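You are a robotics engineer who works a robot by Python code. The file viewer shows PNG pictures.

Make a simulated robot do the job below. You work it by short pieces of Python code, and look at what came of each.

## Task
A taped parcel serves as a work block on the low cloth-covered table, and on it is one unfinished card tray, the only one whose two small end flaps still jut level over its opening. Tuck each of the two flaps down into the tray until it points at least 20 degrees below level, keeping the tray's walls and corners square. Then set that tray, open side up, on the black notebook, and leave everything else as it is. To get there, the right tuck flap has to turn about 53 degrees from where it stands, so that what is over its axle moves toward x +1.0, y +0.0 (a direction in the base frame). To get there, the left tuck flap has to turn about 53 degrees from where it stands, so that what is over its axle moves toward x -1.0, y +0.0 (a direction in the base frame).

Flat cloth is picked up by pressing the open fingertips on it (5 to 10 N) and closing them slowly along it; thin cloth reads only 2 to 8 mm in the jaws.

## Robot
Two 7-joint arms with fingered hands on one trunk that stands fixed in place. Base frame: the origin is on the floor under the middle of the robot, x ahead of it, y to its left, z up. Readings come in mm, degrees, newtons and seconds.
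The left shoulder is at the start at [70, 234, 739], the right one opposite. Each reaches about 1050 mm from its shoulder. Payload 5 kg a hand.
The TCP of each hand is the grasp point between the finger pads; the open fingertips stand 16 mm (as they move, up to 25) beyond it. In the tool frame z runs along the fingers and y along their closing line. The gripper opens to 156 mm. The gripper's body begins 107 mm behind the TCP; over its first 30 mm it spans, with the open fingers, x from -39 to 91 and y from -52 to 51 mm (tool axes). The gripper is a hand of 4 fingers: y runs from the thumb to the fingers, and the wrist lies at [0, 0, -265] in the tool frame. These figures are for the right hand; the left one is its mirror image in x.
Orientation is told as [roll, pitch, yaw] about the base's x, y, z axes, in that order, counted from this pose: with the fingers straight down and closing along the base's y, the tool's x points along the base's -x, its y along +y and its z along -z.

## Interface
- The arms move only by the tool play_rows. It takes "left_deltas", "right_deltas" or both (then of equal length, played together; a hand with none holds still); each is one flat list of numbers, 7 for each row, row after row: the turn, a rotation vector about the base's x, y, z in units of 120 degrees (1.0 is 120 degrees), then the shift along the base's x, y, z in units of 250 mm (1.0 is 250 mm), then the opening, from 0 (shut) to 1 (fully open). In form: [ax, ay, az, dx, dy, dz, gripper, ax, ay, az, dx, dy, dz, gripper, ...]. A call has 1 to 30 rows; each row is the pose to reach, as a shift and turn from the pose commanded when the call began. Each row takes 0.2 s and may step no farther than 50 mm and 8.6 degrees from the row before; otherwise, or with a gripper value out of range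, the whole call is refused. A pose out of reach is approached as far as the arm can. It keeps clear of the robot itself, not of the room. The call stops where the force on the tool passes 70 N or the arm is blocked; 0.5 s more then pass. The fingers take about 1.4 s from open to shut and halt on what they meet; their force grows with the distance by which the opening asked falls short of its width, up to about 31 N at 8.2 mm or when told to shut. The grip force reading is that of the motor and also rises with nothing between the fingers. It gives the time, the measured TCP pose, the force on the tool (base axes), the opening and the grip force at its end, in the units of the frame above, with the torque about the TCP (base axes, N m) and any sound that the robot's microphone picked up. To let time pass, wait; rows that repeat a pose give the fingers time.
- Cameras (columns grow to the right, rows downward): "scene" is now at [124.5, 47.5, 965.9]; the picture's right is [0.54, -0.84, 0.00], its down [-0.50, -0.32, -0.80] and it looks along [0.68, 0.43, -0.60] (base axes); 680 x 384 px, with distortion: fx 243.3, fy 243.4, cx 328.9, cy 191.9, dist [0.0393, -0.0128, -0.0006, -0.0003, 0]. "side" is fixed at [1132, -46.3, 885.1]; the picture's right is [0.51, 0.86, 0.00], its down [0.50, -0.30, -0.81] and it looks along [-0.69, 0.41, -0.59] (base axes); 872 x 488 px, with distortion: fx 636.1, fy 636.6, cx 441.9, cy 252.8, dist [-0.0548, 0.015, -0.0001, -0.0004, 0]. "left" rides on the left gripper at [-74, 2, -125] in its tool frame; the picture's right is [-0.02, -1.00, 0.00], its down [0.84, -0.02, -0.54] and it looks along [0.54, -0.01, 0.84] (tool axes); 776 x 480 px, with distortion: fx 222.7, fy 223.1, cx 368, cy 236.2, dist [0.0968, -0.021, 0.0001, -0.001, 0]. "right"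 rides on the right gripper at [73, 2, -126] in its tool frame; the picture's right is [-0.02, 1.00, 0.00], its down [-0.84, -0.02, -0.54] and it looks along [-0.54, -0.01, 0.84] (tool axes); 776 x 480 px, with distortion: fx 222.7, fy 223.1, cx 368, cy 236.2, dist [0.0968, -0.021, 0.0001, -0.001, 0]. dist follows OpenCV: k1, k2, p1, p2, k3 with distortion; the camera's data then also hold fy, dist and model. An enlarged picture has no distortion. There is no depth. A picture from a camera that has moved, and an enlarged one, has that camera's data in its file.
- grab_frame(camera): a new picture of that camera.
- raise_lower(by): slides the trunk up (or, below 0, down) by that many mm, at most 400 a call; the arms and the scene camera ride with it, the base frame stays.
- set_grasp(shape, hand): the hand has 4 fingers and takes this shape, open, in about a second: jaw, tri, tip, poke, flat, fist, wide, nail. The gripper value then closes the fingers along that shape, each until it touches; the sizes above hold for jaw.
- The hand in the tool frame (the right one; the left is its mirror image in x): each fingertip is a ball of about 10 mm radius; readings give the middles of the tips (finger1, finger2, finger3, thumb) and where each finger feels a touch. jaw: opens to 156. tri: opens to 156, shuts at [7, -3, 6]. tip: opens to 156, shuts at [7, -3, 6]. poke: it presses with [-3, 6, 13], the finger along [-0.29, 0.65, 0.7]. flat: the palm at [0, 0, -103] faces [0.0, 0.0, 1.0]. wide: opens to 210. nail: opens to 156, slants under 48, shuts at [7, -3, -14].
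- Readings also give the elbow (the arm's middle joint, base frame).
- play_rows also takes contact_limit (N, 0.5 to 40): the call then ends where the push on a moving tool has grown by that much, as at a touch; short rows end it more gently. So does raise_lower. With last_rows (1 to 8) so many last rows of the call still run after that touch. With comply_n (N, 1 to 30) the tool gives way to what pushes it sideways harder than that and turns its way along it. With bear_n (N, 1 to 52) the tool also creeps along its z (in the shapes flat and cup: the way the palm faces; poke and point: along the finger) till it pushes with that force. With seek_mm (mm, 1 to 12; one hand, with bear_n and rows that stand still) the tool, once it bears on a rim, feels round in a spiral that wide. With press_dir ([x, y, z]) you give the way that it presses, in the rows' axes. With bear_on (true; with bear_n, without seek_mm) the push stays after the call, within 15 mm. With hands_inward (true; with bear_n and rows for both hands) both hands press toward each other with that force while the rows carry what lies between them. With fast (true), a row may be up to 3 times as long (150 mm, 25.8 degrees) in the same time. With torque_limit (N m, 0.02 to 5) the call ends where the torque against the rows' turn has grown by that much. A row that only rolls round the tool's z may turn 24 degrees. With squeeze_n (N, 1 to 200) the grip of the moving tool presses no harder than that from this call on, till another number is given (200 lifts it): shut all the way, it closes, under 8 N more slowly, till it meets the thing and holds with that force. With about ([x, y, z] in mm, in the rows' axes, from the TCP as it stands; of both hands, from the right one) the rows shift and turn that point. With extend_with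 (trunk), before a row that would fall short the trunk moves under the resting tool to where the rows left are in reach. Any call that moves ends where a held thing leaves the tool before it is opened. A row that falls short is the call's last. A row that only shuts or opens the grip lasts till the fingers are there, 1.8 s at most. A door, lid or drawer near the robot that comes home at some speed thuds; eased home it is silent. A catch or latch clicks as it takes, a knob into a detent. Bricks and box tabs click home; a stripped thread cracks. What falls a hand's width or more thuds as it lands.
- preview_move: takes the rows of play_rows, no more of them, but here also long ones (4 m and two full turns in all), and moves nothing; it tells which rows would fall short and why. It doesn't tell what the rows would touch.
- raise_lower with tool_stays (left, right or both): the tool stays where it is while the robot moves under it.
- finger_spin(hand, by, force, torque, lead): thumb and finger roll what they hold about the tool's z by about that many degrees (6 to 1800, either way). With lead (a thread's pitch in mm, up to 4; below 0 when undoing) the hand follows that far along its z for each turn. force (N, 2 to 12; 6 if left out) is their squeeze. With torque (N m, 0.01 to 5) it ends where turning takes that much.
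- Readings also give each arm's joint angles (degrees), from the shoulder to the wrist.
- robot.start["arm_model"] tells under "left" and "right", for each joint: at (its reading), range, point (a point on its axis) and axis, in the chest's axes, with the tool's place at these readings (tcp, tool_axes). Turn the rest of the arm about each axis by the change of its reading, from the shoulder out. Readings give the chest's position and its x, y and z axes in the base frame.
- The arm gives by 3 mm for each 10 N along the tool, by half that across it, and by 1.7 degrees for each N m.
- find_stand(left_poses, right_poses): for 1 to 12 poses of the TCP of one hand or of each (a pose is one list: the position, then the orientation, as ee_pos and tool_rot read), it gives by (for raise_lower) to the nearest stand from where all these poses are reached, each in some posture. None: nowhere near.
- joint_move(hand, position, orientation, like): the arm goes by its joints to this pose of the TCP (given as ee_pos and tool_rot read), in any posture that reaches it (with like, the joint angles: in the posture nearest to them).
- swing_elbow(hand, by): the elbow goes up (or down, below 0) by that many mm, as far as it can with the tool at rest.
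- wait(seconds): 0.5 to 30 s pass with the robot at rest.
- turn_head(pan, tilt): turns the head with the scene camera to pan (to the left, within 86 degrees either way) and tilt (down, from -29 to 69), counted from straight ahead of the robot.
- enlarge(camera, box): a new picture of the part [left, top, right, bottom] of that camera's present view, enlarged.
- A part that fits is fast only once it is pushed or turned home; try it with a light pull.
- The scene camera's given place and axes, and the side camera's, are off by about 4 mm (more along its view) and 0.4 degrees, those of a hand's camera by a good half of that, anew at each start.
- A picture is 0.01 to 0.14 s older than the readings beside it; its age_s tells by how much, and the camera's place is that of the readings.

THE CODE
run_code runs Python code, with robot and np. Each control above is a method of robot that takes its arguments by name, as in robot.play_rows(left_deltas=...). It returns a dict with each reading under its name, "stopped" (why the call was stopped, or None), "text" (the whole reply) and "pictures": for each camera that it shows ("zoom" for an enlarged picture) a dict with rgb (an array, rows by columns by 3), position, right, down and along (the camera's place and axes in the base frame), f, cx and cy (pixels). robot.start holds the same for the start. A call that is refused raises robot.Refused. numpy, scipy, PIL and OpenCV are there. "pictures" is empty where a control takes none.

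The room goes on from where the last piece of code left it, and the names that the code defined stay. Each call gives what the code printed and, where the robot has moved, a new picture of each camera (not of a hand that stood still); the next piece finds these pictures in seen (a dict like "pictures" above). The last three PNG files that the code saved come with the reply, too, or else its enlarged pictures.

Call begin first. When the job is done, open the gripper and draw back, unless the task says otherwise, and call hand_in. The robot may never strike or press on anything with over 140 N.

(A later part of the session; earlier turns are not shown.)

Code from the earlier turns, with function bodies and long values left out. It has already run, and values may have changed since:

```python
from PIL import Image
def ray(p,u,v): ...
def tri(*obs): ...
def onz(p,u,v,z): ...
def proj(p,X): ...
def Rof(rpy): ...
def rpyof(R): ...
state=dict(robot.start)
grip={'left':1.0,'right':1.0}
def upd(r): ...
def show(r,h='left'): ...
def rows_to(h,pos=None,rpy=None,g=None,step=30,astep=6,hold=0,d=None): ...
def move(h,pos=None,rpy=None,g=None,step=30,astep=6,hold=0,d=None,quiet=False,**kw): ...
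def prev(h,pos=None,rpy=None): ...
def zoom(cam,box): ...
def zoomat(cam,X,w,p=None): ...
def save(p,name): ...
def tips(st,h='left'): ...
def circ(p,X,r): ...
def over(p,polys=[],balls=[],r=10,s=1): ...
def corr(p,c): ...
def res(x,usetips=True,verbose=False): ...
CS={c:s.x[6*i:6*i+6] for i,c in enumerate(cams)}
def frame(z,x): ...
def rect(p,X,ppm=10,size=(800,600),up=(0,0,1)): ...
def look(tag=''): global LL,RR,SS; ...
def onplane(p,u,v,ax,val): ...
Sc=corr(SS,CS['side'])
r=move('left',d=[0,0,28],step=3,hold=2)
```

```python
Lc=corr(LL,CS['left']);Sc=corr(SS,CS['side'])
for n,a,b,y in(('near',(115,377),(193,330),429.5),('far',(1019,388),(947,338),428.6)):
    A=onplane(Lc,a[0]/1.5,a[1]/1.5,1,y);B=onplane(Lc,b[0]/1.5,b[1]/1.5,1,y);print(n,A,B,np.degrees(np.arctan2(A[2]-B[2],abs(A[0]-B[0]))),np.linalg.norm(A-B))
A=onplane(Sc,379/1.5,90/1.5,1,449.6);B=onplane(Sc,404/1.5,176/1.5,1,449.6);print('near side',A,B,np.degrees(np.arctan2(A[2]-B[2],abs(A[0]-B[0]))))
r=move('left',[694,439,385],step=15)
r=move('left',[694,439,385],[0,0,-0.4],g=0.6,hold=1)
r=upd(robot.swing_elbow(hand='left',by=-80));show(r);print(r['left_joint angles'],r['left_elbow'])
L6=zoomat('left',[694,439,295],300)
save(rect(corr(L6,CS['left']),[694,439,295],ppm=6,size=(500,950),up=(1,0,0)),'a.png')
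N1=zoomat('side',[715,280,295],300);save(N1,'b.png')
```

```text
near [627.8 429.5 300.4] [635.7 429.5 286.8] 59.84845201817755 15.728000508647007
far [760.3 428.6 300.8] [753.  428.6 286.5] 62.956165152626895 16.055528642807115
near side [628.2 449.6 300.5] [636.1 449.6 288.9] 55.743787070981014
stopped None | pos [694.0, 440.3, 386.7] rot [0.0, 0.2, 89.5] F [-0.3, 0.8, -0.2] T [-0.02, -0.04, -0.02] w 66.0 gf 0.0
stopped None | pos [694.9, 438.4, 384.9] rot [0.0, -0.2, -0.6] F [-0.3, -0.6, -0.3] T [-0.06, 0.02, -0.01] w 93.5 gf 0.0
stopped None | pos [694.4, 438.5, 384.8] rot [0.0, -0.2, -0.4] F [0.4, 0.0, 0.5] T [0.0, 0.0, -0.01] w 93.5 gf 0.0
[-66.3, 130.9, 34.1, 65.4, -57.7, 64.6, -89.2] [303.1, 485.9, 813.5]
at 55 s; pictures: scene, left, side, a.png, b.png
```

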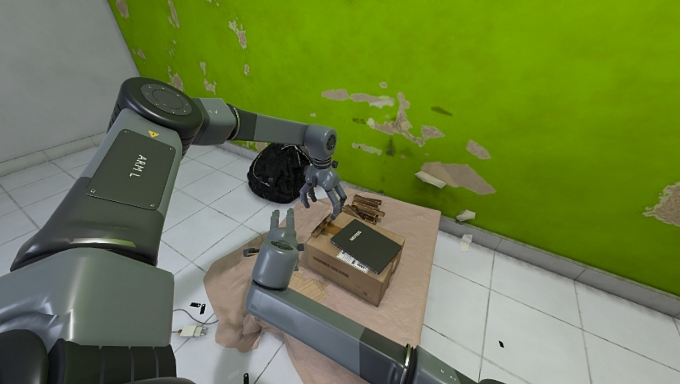

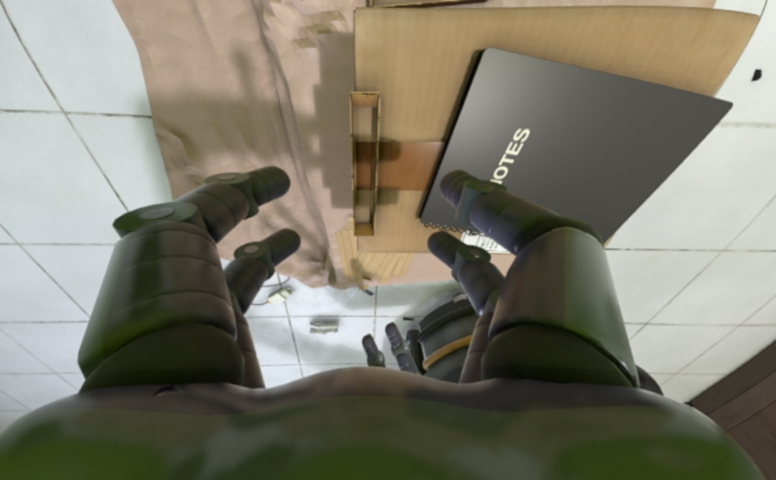

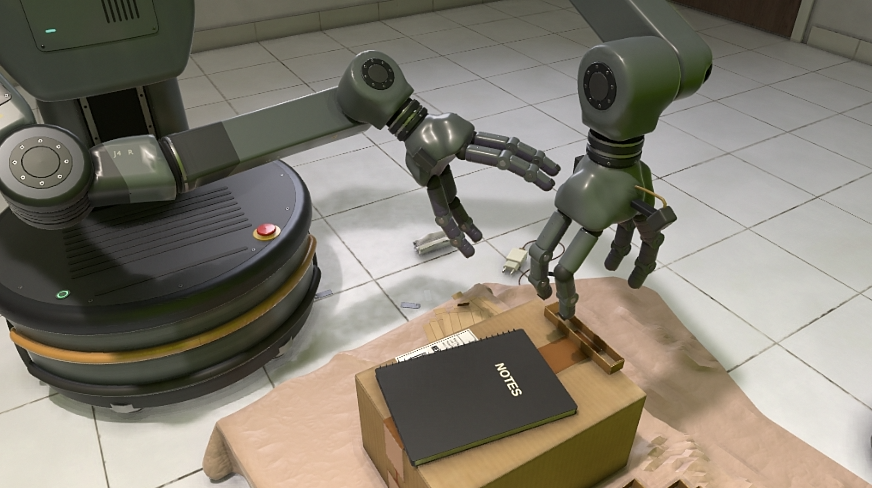

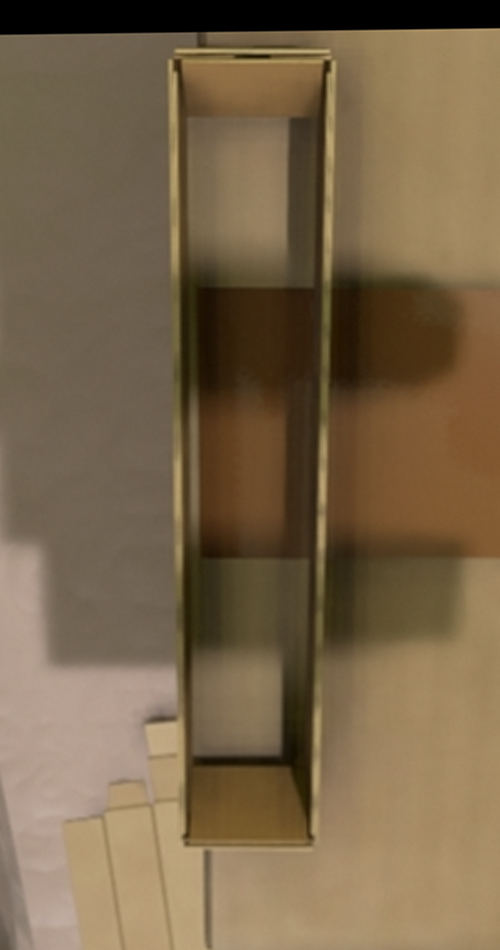

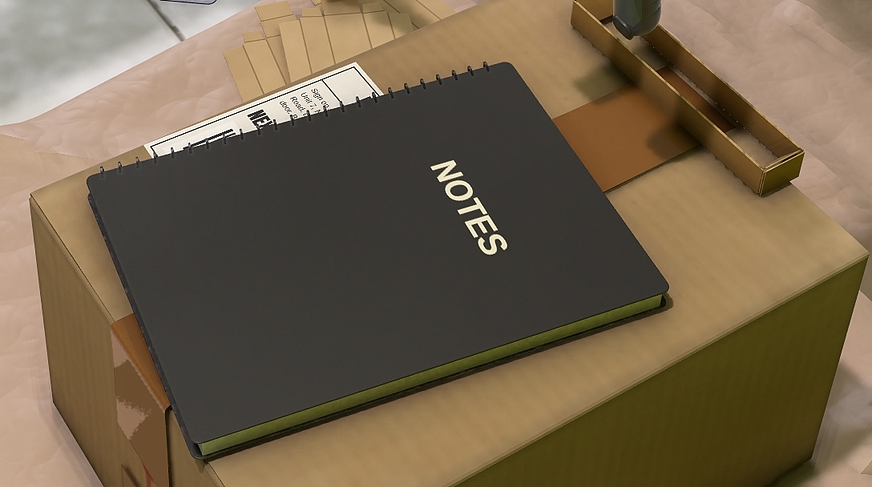

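```python
Nc=corr(N1,CS['side']);Lf=corr(robot.grab_frame(camera='left')['pictures']['left'],CS['left'])
print(tri((Nc,670,294),(Lf,485,47)),tri((Nc,198,444),(Lf,734,103)))
cs=np.array([onz(Nc,u,v,295) for u,v in((510,60),(670,294),(198,444),(86,178))]);print(cs,cs.mean(0))
print('parcel corner',tri((Nc,868,256),(Lf,355,8)))
def prevpath(h,pts):
    p0=np.array(state[h+'_ee_pos'],float);rows=[];q=p0
    for P in pts:
        P=np.array(P,float);n=int(np.ceil(np.linalg.norm(P-q)/30))
        for i in range(1,n+1): rows+=[0,0,0]+list((q+(P-q)*i/n-p0)/250)+[grip[h]]
        q=P
    print(robot.preview_move(**{h+'_deltas':[float(x) for x in rows]})['text'])
c=cs.mean(0)
prevpath('left',[[694,439,301],[694,439,350],[c[0],c[1],350],[c[0],c[1],310]])
```

```text
(array([788.1, 350.1, 294.7]), [0.1, 0.1]) (array([752.2, 147.5, 298.8]), [0.9, 0.9])
[[641.2 378.7 295. ]
 [788.2 349.9 295. ]
 [750.8 148.8 295. ]
 [605.4 173.2 295. ]] [696.4  262.65 295.  ]
parcel corner (array([809.4, 445.4, 282.2]), [0.7, 0.7])
left hand would fall short: row 12, 13 (row 12: joint 1, 2 at its end (1 is at the shoulder); short by 21.0 mm and 0.0 degrees; another posture of the arm reaches the last pose; with extend_with the robot looks for a place from which the rows are in reach)
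left fingertips at the last pose, as now bent (base frame): [[718.0, 319.0, 304.0], [674.0, 319.0, 304.0], [673.0, 207.0, 304.0], [717.0, 207.0, 303.0]]
at 55 s; pictures: scene, side
```

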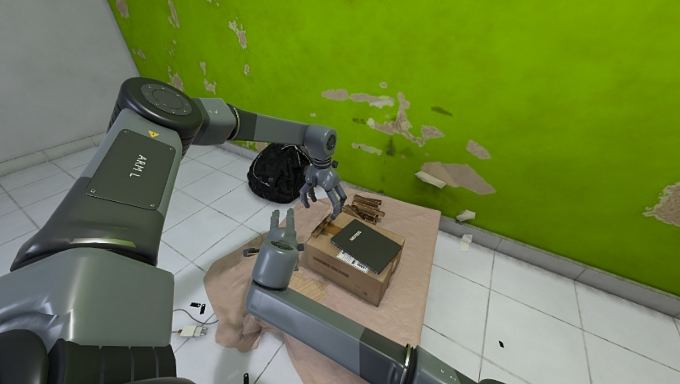

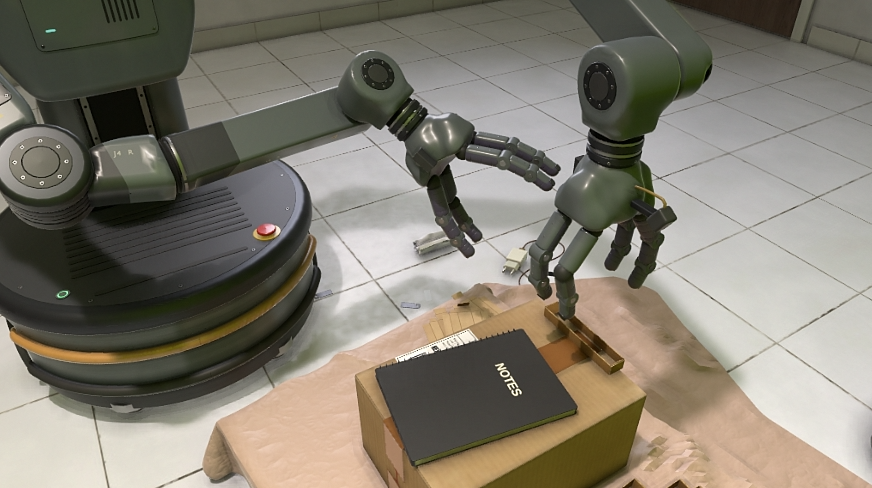

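```python
r=move('right',[480,250,460],[26,0,-25])
r=move('right',[520,-150,540],[0,0,0])
r=move('left',d=[0,0,95])
r=upd(robot.raise_lower(by=-95));show(r);show(r,'right');print(r['left_joint angles'],r['left_elbow'],r['chest position'])
prevpath('left',[[694,439,301],[694,439,350],[c[0],c[1],350],[c[0],c[1],305]])
```

```text
stopped None | pos [479.6, 249.9, 461.9] rot [26.3, -0.1, -25.0] F [0.1, -0.9, -1.1] T [-0.03, -0.01, -0.01] w 155.7 gf 0.1
stopped None | pos [520.2, -148.6, 539.1] rot [-0.1, 0.1, -0.1] F [0.4, 0.5, -0.5] T [0.01, -0.01, 0.01] w 155.7 gf 0.1
stopped None | pos [694.9, 437.2, 479.6] rot [0.0, -0.2, -0.4] F [-0.4, 0.5, 0.1] T [-0.01, -0.01, 0.01] w 93.5 gf 0.1
stopped None | pos [694.6, 437.8, 385.5] rot [0.0, -0.2, -0.4] F [0.2, -0.1, 0.8] T [0.0, -0.01, 0.0] w 93.5 gf 0.0
stopped None | pos [520.4, -149.5, 444.8] rot [-0.2, 0.0, -0.2] F [0.1, -0.4, 0.6] T [0.04, 0.0, 0.0] w 155.7 gf 0.1
[-55.4, 131.0, 31.0, 67.4, -56.2, 72.1, -89.1] [284.9, 487.3, 761.7] [0.3, 0.1, 647.3]
every row is in reach
left fingertips at the last pose, as now bent (base frame): [[718.0, 319.0, 299.0], [674.0, 319.0, 299.0], [673.0, 207.0, 299.0], [717.0, 207.0, 298.0]]
at 63 s; pictures: scene, right, side
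```

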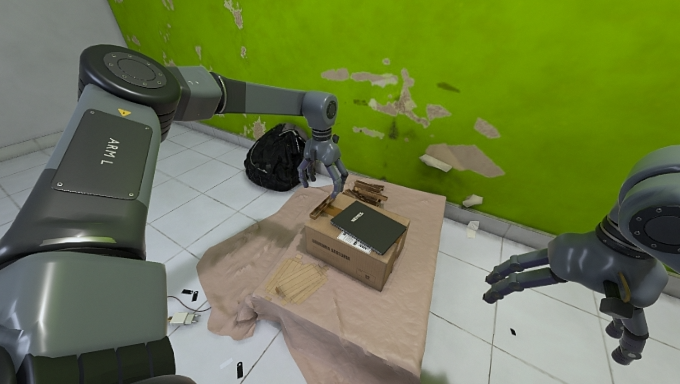

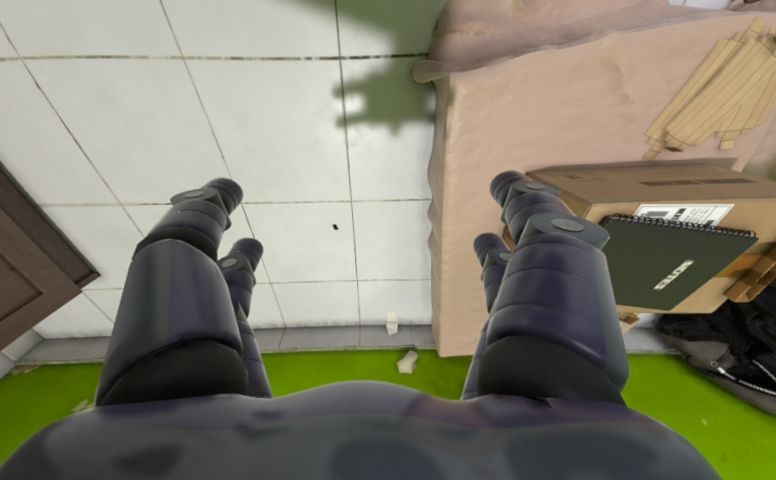

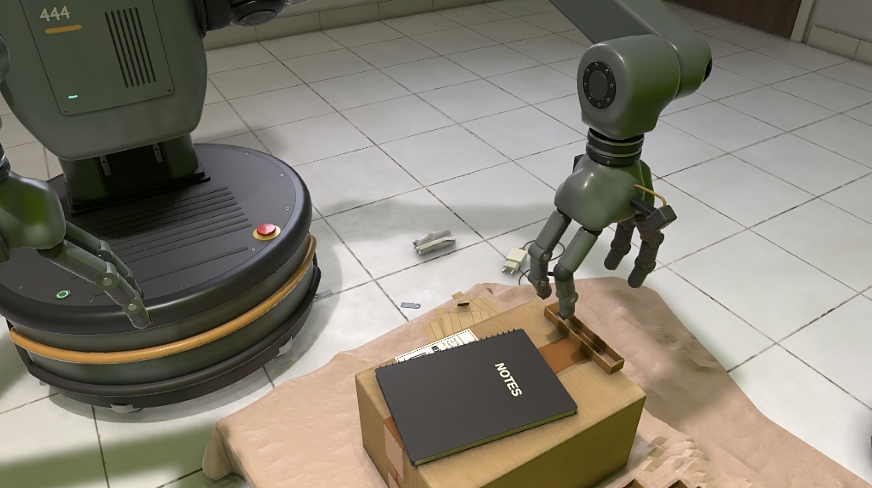

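```python
r=move('left',[693.5,439.2,345],[0,0,-0.4],g=0.26,step=10,hold=3)
r=move('left',[693.5,439.2,318],step=6,hold=2)
print(r['left_fingertips'])
def look2(X):
    global LL,SS
    LL=zoomat('left',X,260);SS=zoomat('side',X,150)
    Image.fromarray(over(LL,s=1.5)).save('b.png');Image.fromarray(over(SS,s=1.5)).save('c.png')
look2([694,439,301]);print(tips(state))
```

```text
stopped None | pos [693.1, 439.6, 344.6] rot [0.0, -0.1, -0.4] F [-0.2, -0.3, 0.6] T [0.02, 0.01, 0.0] w 40.0 gf 0.1
stopped None | pos [692.8, 439.3, 318.1] rot [0.0, -0.1, -0.4] F [-0.1, -0.5, -0.2] T [-0.02, 0.05, 0.01] w 40.6 gf 0.1
[[-22.1, 30.0, 5.7], [21.4, 30.4, 5.7], [22.3, -29.1, 7.3], [-21.9, -30.1, 5.3]]
[[715.11881372 469.14491385 312.43858044]
 [671.62273254 469.84858846 312.36265865]
 [670.31016331 410.35630207 310.7610903 ]
 [714.49854704 409.04777957 312.83823076]]
at 66 s; pictures: scene, left, side, b.png, c.png
```

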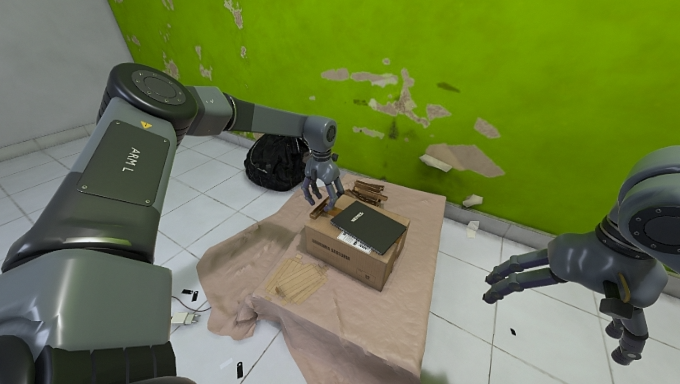

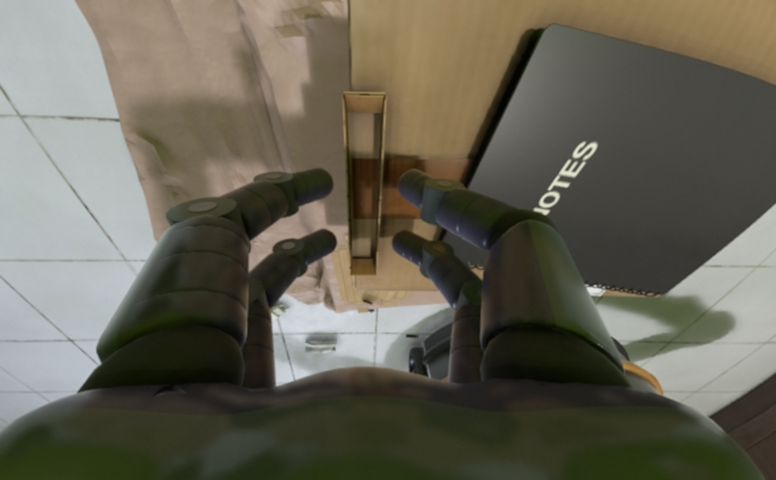

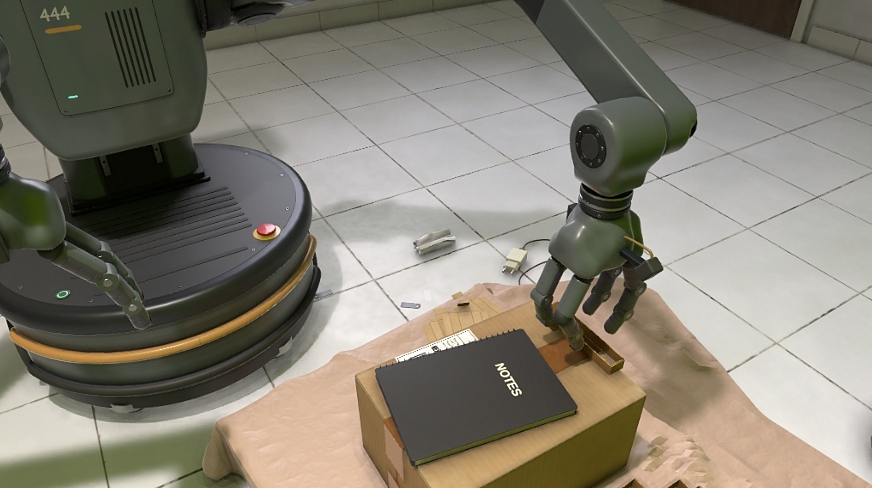

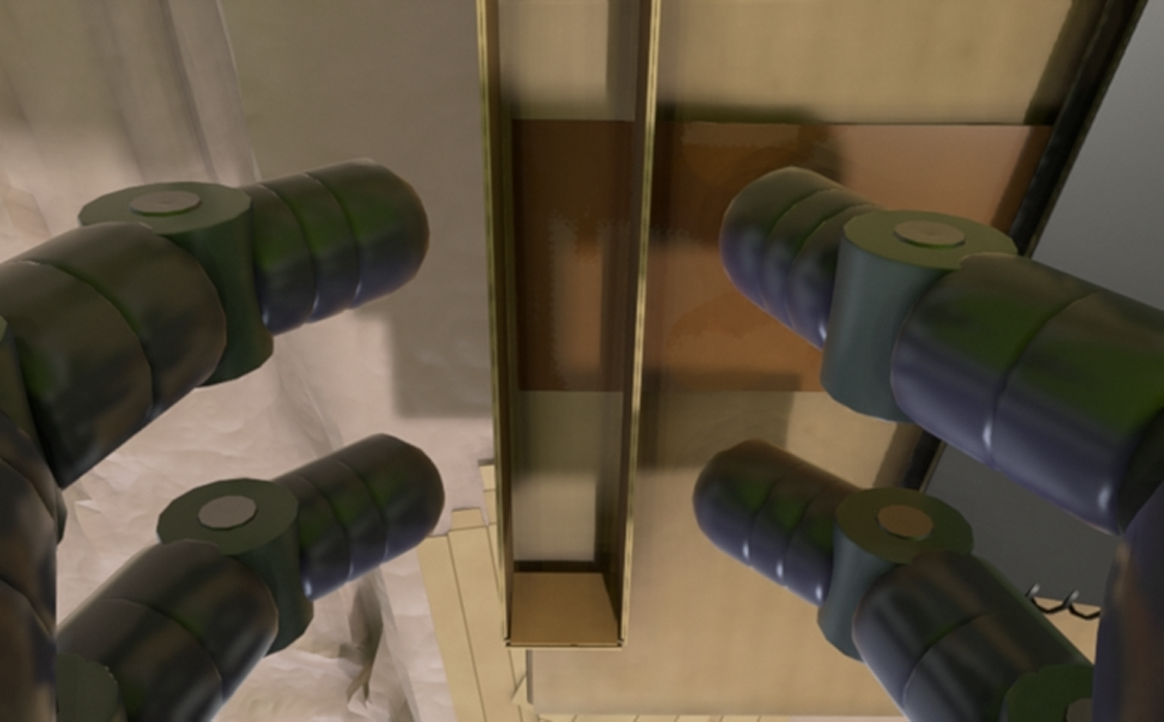

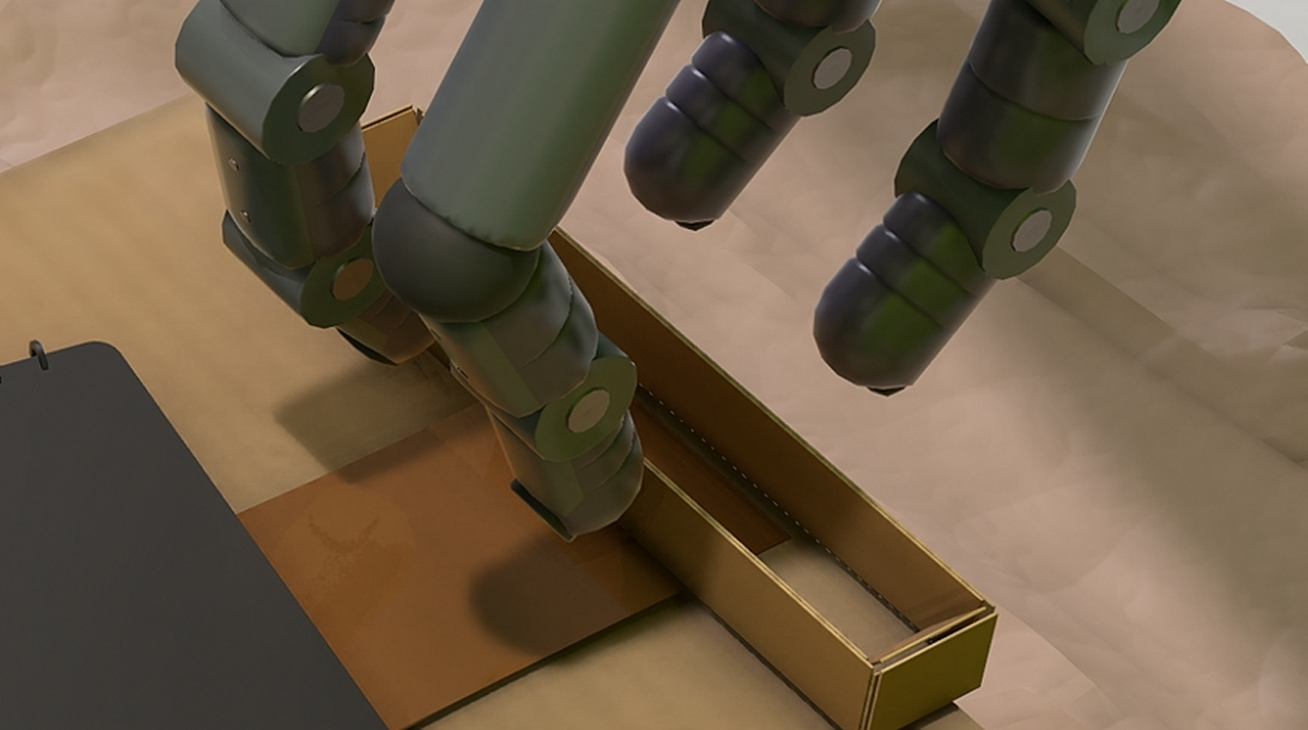

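```python
r=move('left',d=[0,0.3,-10],step=2.5,hold=1,contact_limit=3)
r=move('left',d=[0,0,-9],step=0.6,hold=2,contact_limit=2.5)
print(r['text'][:600])
look2([694,439,301]);print(tips(state))
```

```text
stopped None | pos [693.6, 438.6, 308.7] rot [0.0, -0.1, -0.4] F [0.0, 0.0, 0.0] T [-0.01, 0.0, 0.0] w 40.6 gf 0.1
stopped None | pos [692.2, 439.1, 299.7] rot [-0.1, -0.1, -0.4] F [0.3, 0.7, 1.6] T [-0.01, 0.02, 0.01] w 40.8 gf 0.0
clock: 71.2
left_ee_pos: [692.2, 439.1, 299.7]
left_tool_rot: [-0.1, -0.1, -0.4]
left_ft_force: [0.3, 0.7, 1.6]
left_mean force: [0.23, -0.18, 2.12]
left_torque: [-0.01, 0.02, 0.01]
left_grip_width: 40.8
left_gripper_force: 0.0
left_shape: jaw
left_fingertips: [[-22.1, 30.0, 5.7], [21.4, 30.4, 5.7], [21.7, -29.2, 6.5], [-21.9, -30.1, 5.3]]
left_touch: [-, -, [22.6, -28.3, 16.5], -]
left_joint angles: [-63.6, 132.0, 30.2, 66.1, -54.8, 64.2, -90.0]
left_elbow: [302.6, 482.8, 734.7]
right_ee_pos: [520.3, -149.5, 444.5]
right_tool_rot: [-0.2, 0.0, -0.2]
right_ft_force: [0.8, 0.5, -0.5]
right_mean 
[[714.51883531 468.93491939 293.98622935]
 [671.02275535 469.63859339 293.90960943]
 [670.30788557 410.04082624 293.21310969]
 [713.89839108 408.83857604 294.49077314]]
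at 71 s; pictures: scene, left, side, b.png, c.png
```

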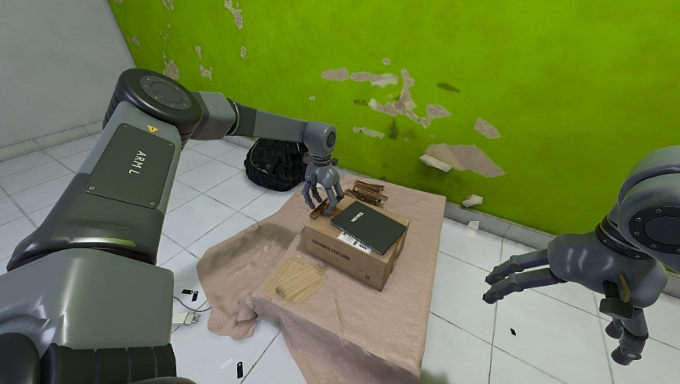

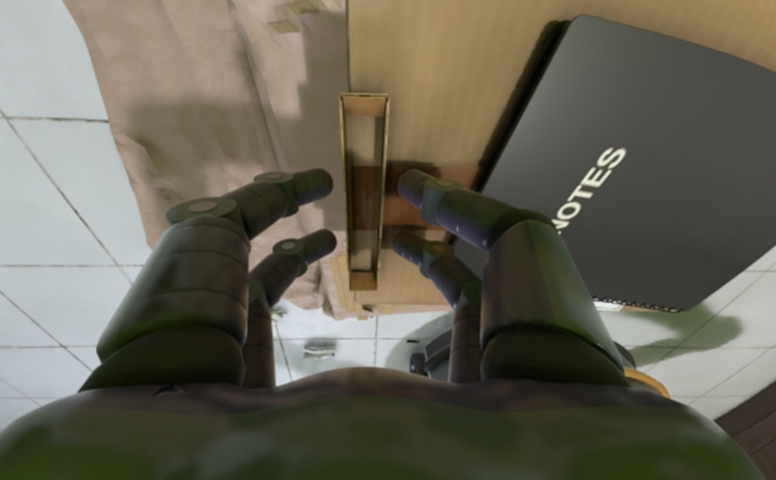

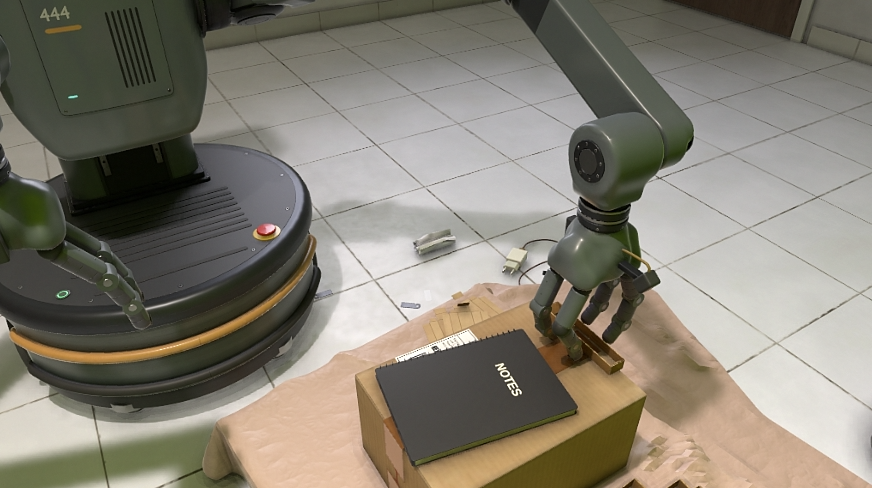

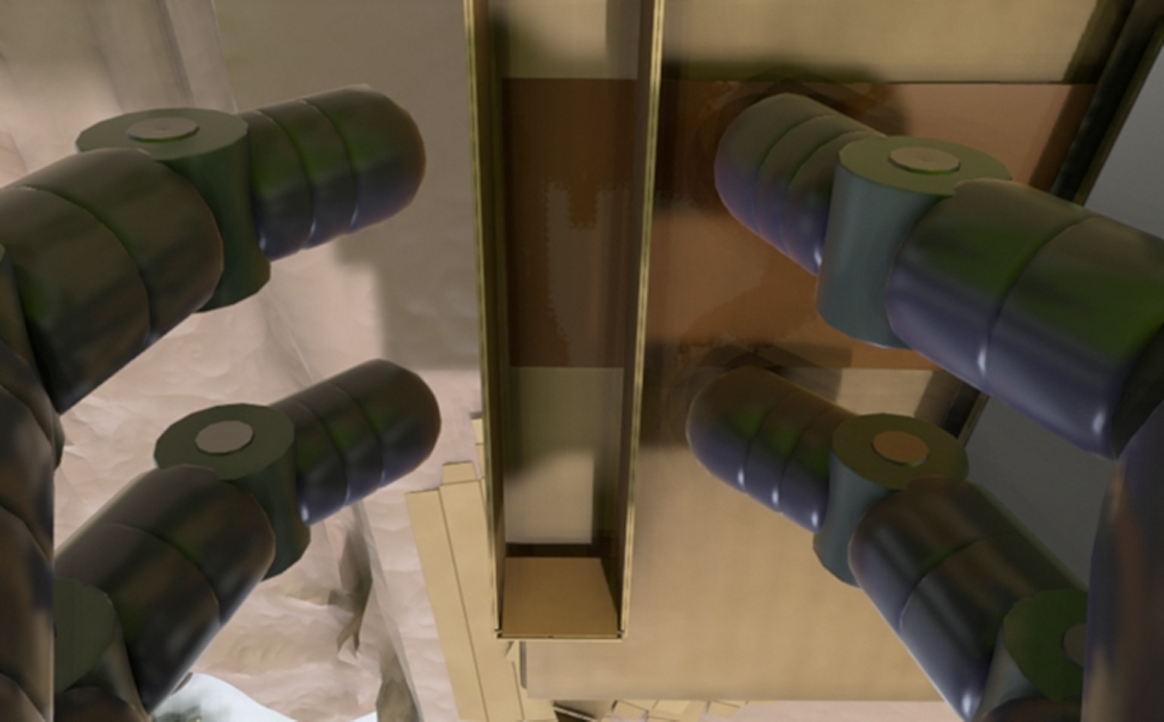

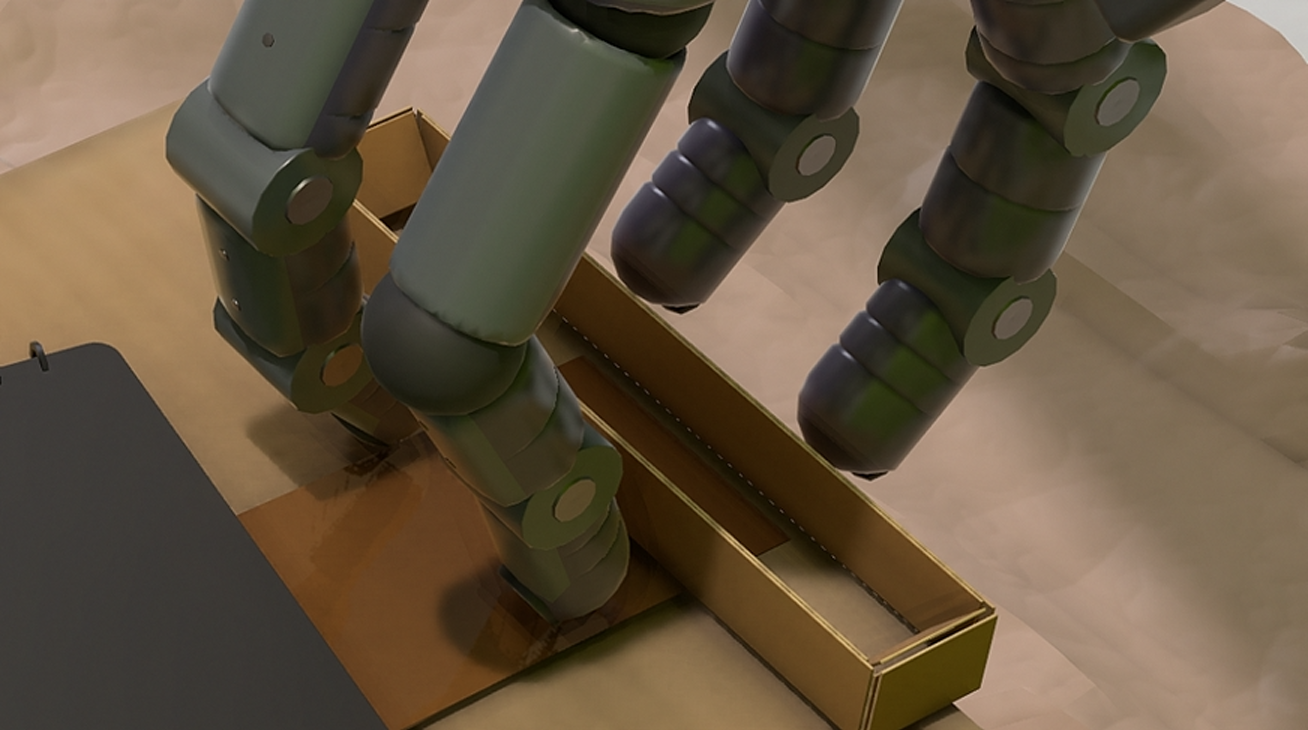

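```python
r=move('left',d=[0,0.2,2.0],step=1,hold=1)
r=move('left',d=[0,0,0],g=0.185,hold=2,squeeze_n=1.5)
r=move('left',d=[0,0,0],g=0.0,hold=4,squeeze_n=1.5)
print(r['text'][:700])
look2([694,439,301])
```

```text
stopped None | pos [693.1, 439.2, 301.4] rot [0.0, -0.1, -0.4] F [-0.2, 0.5, 0.9] T [-0.06, 0.01, 0.01] w 41.0 gf 0.1
stopped None | pos [693.2, 439.2, 301.5] rot [0.0, -0.1, -0.4] F [0.3, -0.1, -0.3] T [-0.04, 0.02, 0.0] w 28.8 gf 0.0
stopped None | pos [693.2, 439.1, 301.8] rot [-0.1, -0.1, -0.4] F [0.4, 0.0, 0.7] T [-0.02, 0.04, 0.02] w 17.7 gf 1.8
clock: 74.8
left_ee_pos: [693.2, 439.1, 301.8]
left_tool_rot: [-0.1, -0.1, -0.4]
left_ft_force: [0.4, 0.0, 0.7]
left_mean force: [-0.08, -0.32, 0.92]
left_torque: [-0.02, 0.04, 0.02]
left_grip_width: 17.7
left_gripper_force: 1.8
left_shape: jaw
left_fingertips: [[-21.7, 19.8, 7.6], [21.5, 21.2, 7.0], [22.3, -19.3, 7.0], [-21.5, -19.4, 7.6]]
left_touch: [[-22.0, 12.6, 6.5], [21.7, 11.7, 6.8], [22.1, -13.4, 10.6], [-22.7, -11.2, 7.4]]
left_joint angles: [-63.4, 132.0, 30.2, 66.2, -54.8, 64.2, -90.0]
left_elbow: [302.6, 482.8, 734.7]
right_ee_pos: [520.3, -149.5, 444.5]
right_tool_rot: [-0.2, 0.1, -0.2]
right_ft_force: [0.0, 0.1, 1.1]
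right_mean force: [-0.16, -0.04, 0.23]
right_torque: [-0.01,
at 75 s; pictures: scene, left, side, b.png, c.png
```

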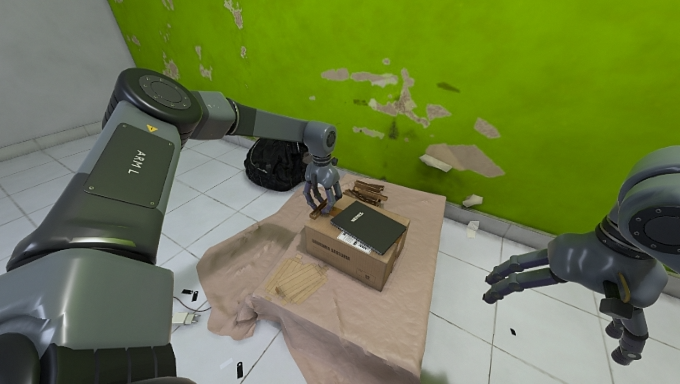

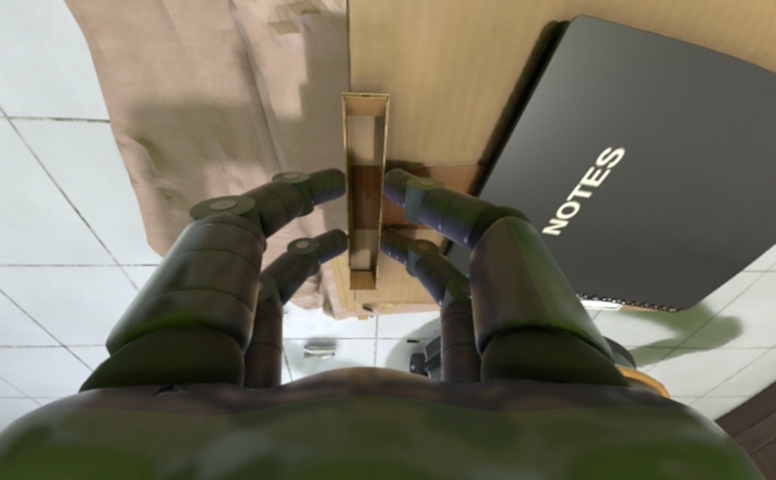

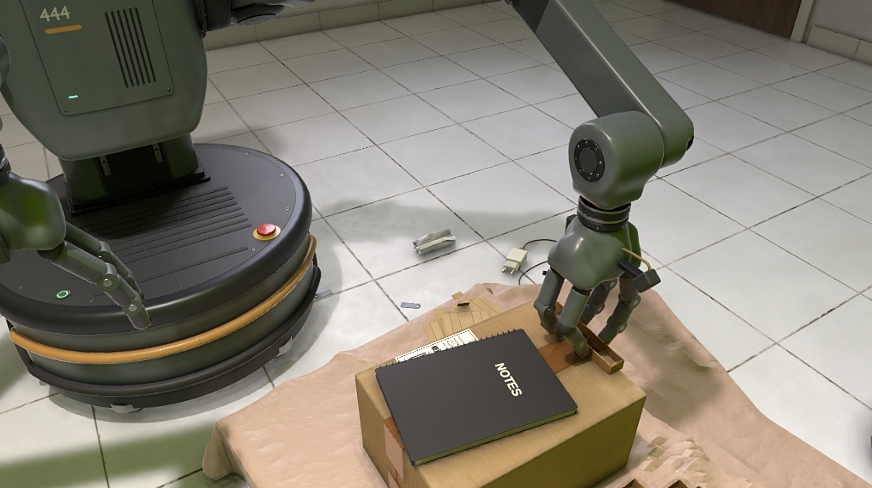

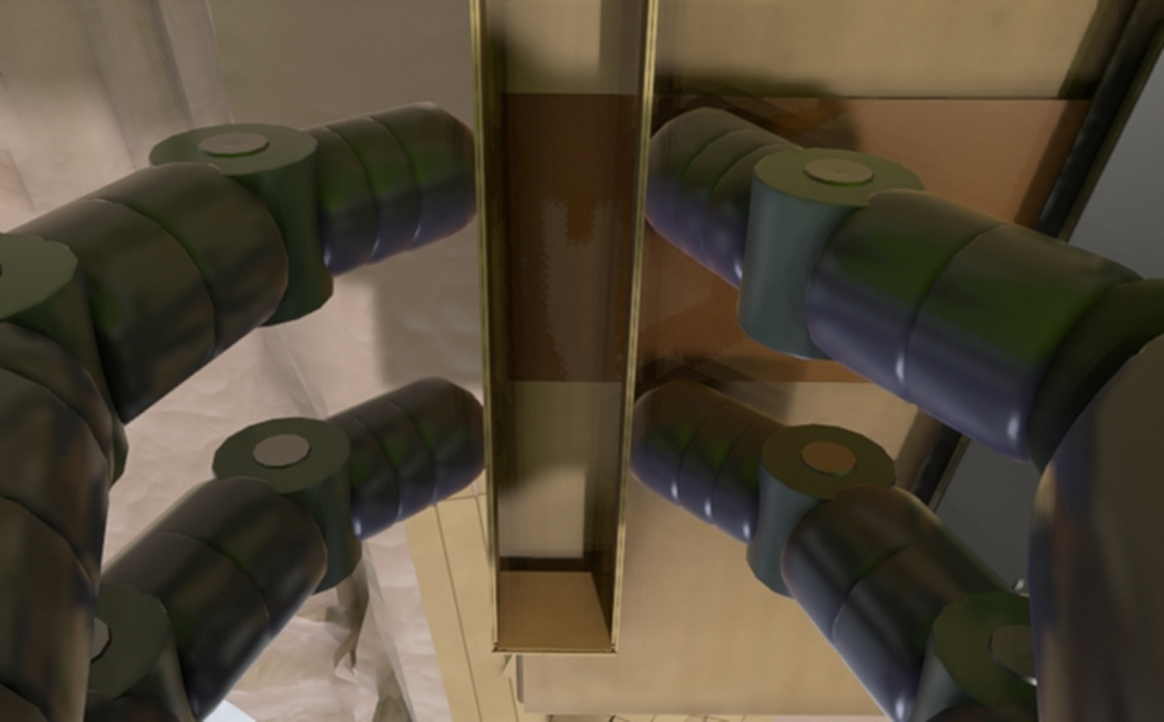

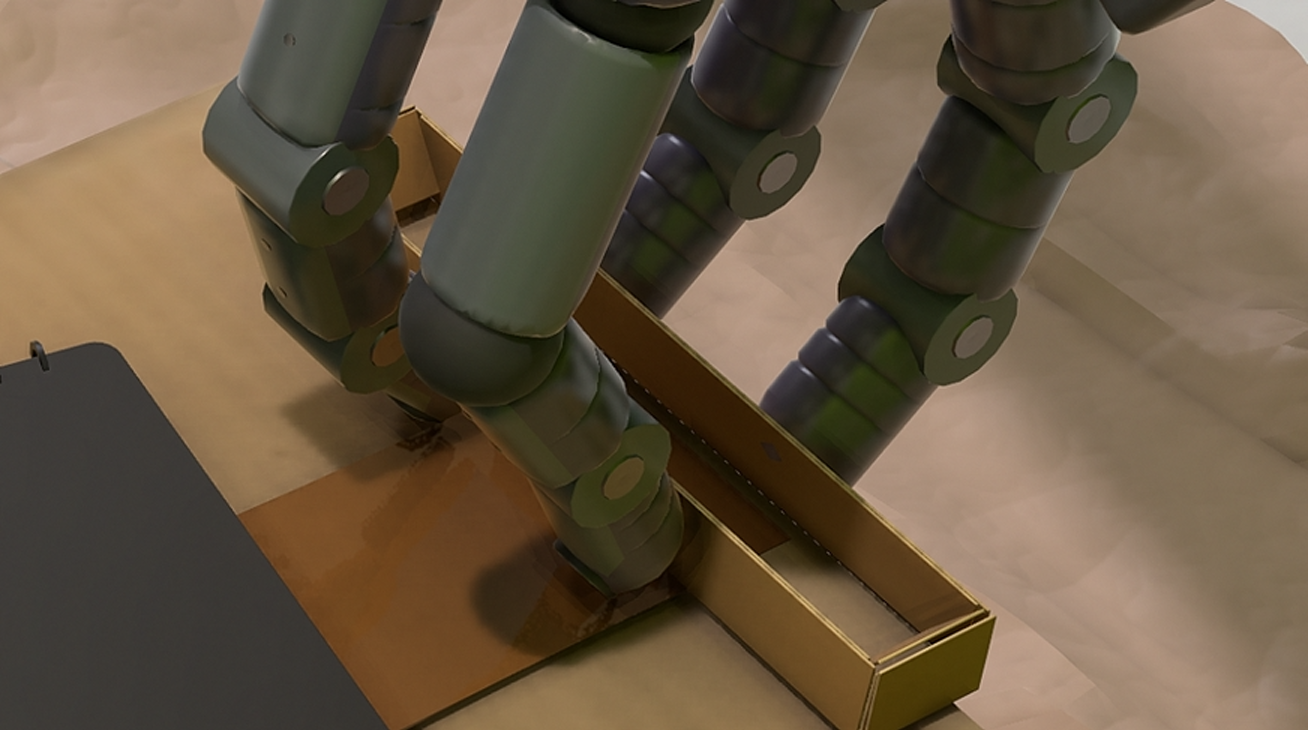

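```python
r=move('left',d=[0,0,8],step=2)
r=move('left',d=[0,0,32],step=6,hold=1)
print(r.get('left_touch'))
look2([694,439,341])
```

```text
stopped None | pos [694.7, 438.2, 309.3] rot [0.0, -0.2, -0.4] F [0.5, 0.2, -0.2] T [-0.03, 0.01, 0.01] w 17.7 gf 1.5
stopped None | pos [693.9, 439.9, 340.5] rot [0.0, -0.2, -0.4] F [0.0, -0.1, 0.7] T [0.01, -0.03, -0.03] w 17.7 gf 2.0
[[-22.4, 11.8, 6.7], [22.2, 12.5, 7.8], [22.0, -11.1, 7.6], [-21.5, -10.9, 7.1]]
at 78 s; pictures: scene, left, side, b.png, c.png
```

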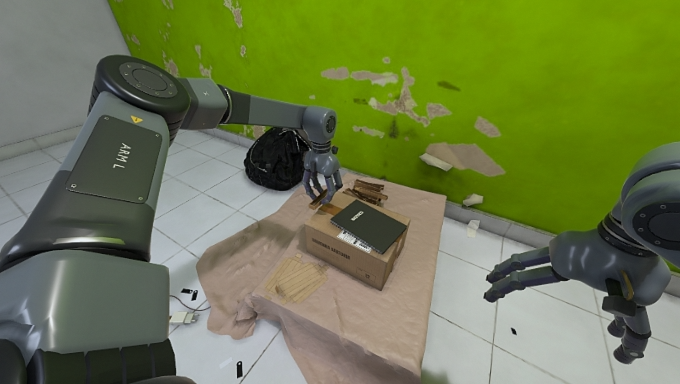

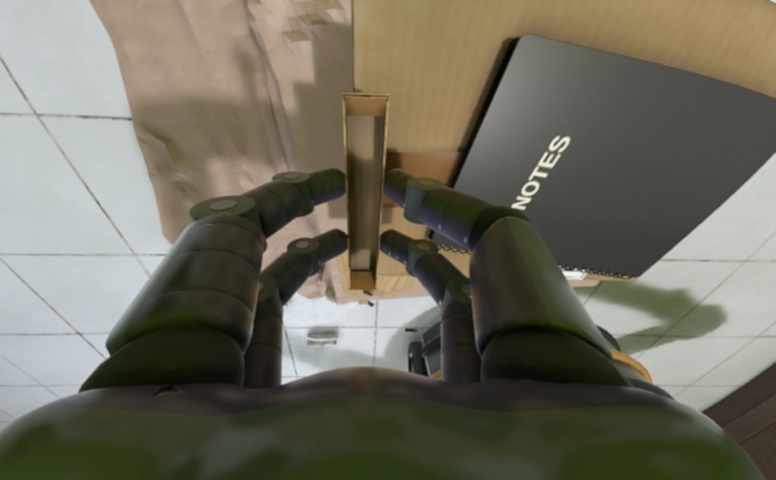

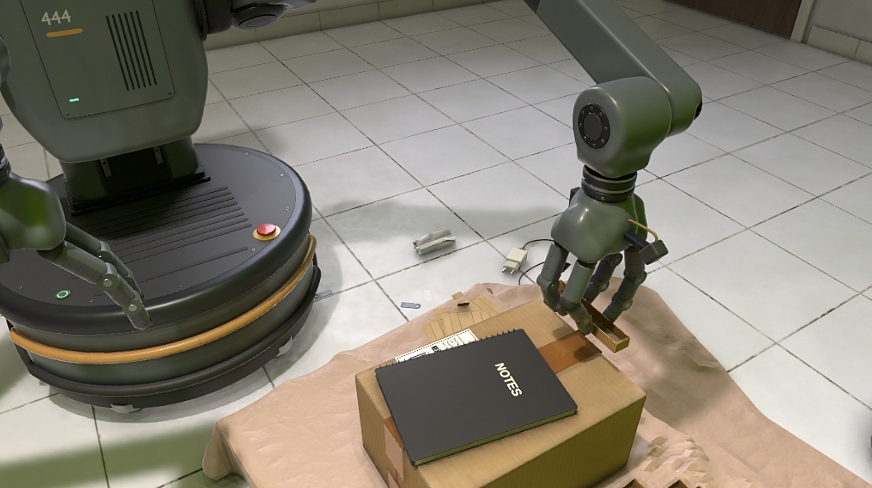

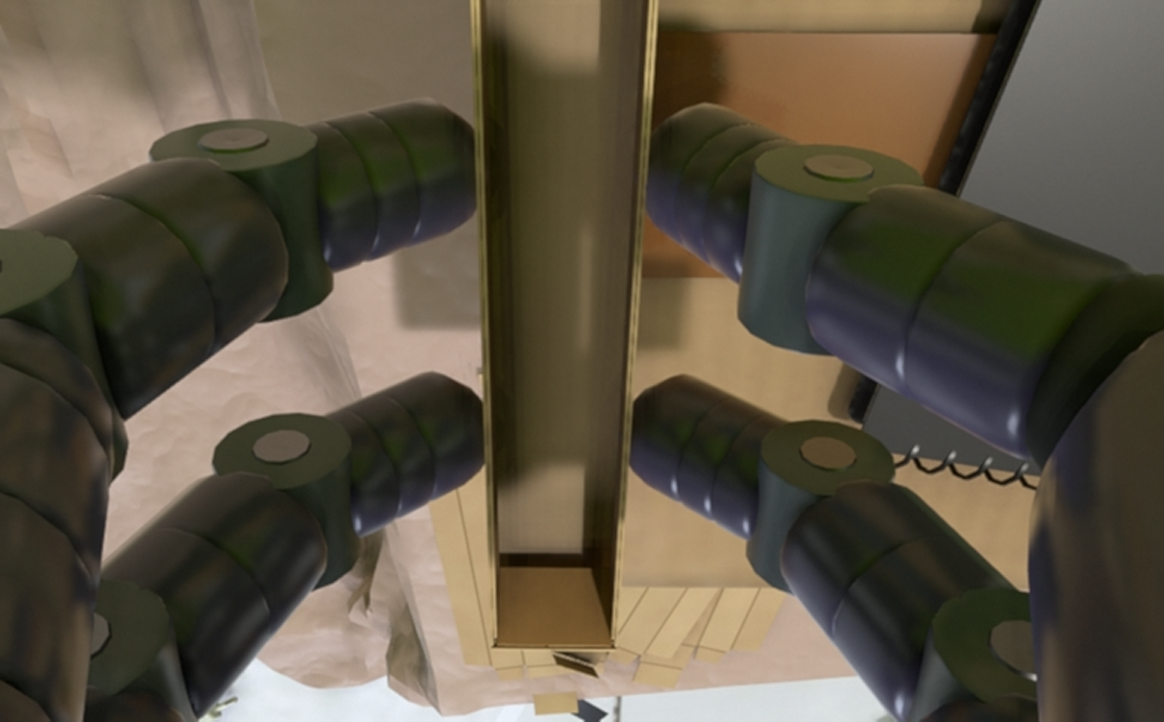

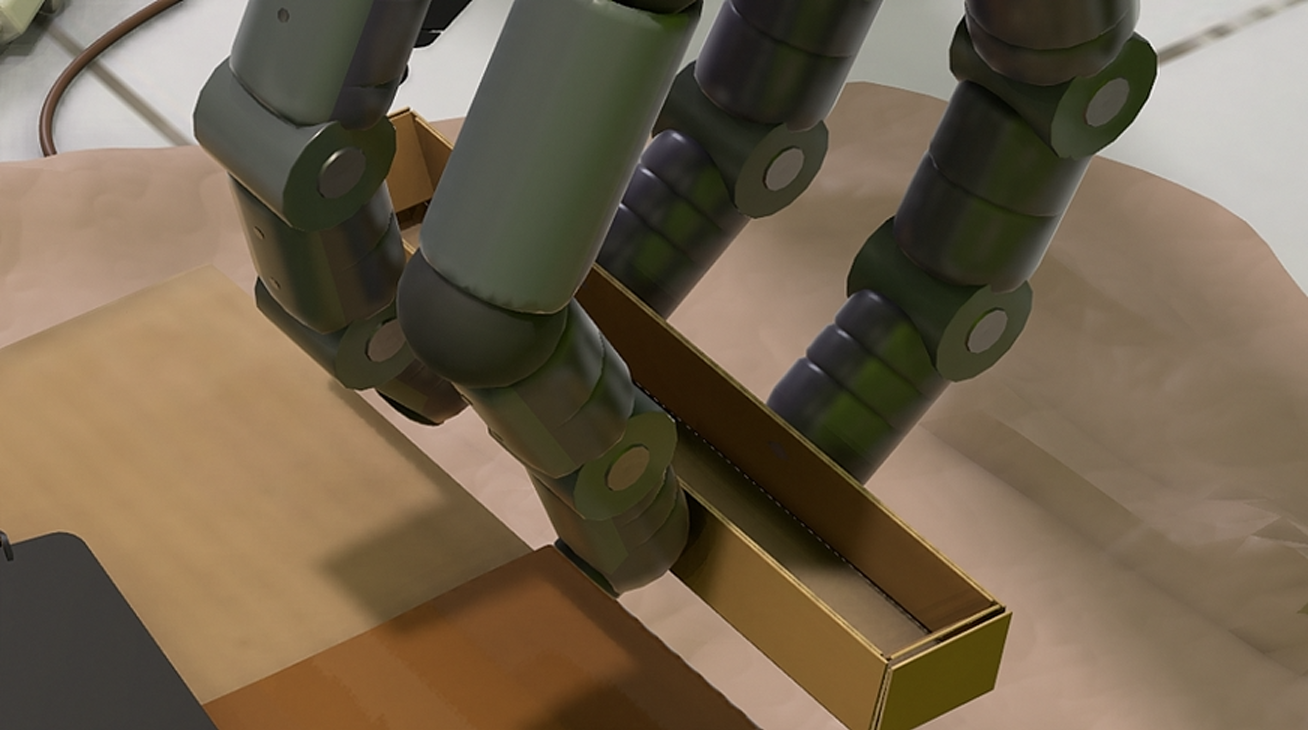

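```python
r=move('left',[698,262.5,345],step=12)
prev('left',[698,262.5,308],[0,0,79])
r=move('left',[698,262.5,342],[0,0,79],astep=4,hold=1)
print(r.get('left_touch'),r['left_joint angles'])
prevpath('left',[[698,262.5,305]])
```

```text
stopped None | pos [697.1, 261.3, 345.2] rot [0.1, -0.1, -0.4] F [-0.3, 0.6, 0.3] T [0.02, 0.02, -0.01] w 17.7 gf 2.3
every row is in reach
left fingertips at the last pose, as now bent (base frame): [[683.0, 289.0, 302.0], [673.0, 246.0, 302.0], [713.0, 238.0, 302.0], [721.0, 281.0, 302.0]]
stopped None | pos [698.6, 263.8, 341.5] rot [-0.1, 0.4, 79.2] F [-0.1, 0.2, -0.4] T [-0.02, -0.01, 0.02] w 17.7 gf 1.3
[[-21.4, 11.7, 6.4], [21.5, 13.0, 7.0], [21.3, -11.1, 7.2], [-22.0, -10.9, 6.7]] [-58.7, 145.2, 31.4, 74.8, -50.8, 63.5, 6.1]
every row is in reach
left fingertips at the last pose, as now bent (base frame): [[682.0, 287.0, 299.0], [673.0, 244.0, 299.0], [712.0, 237.0, 299.0], [720.0, 280.0, 299.0]]
at 85 s; pictures: scene, left, side
```

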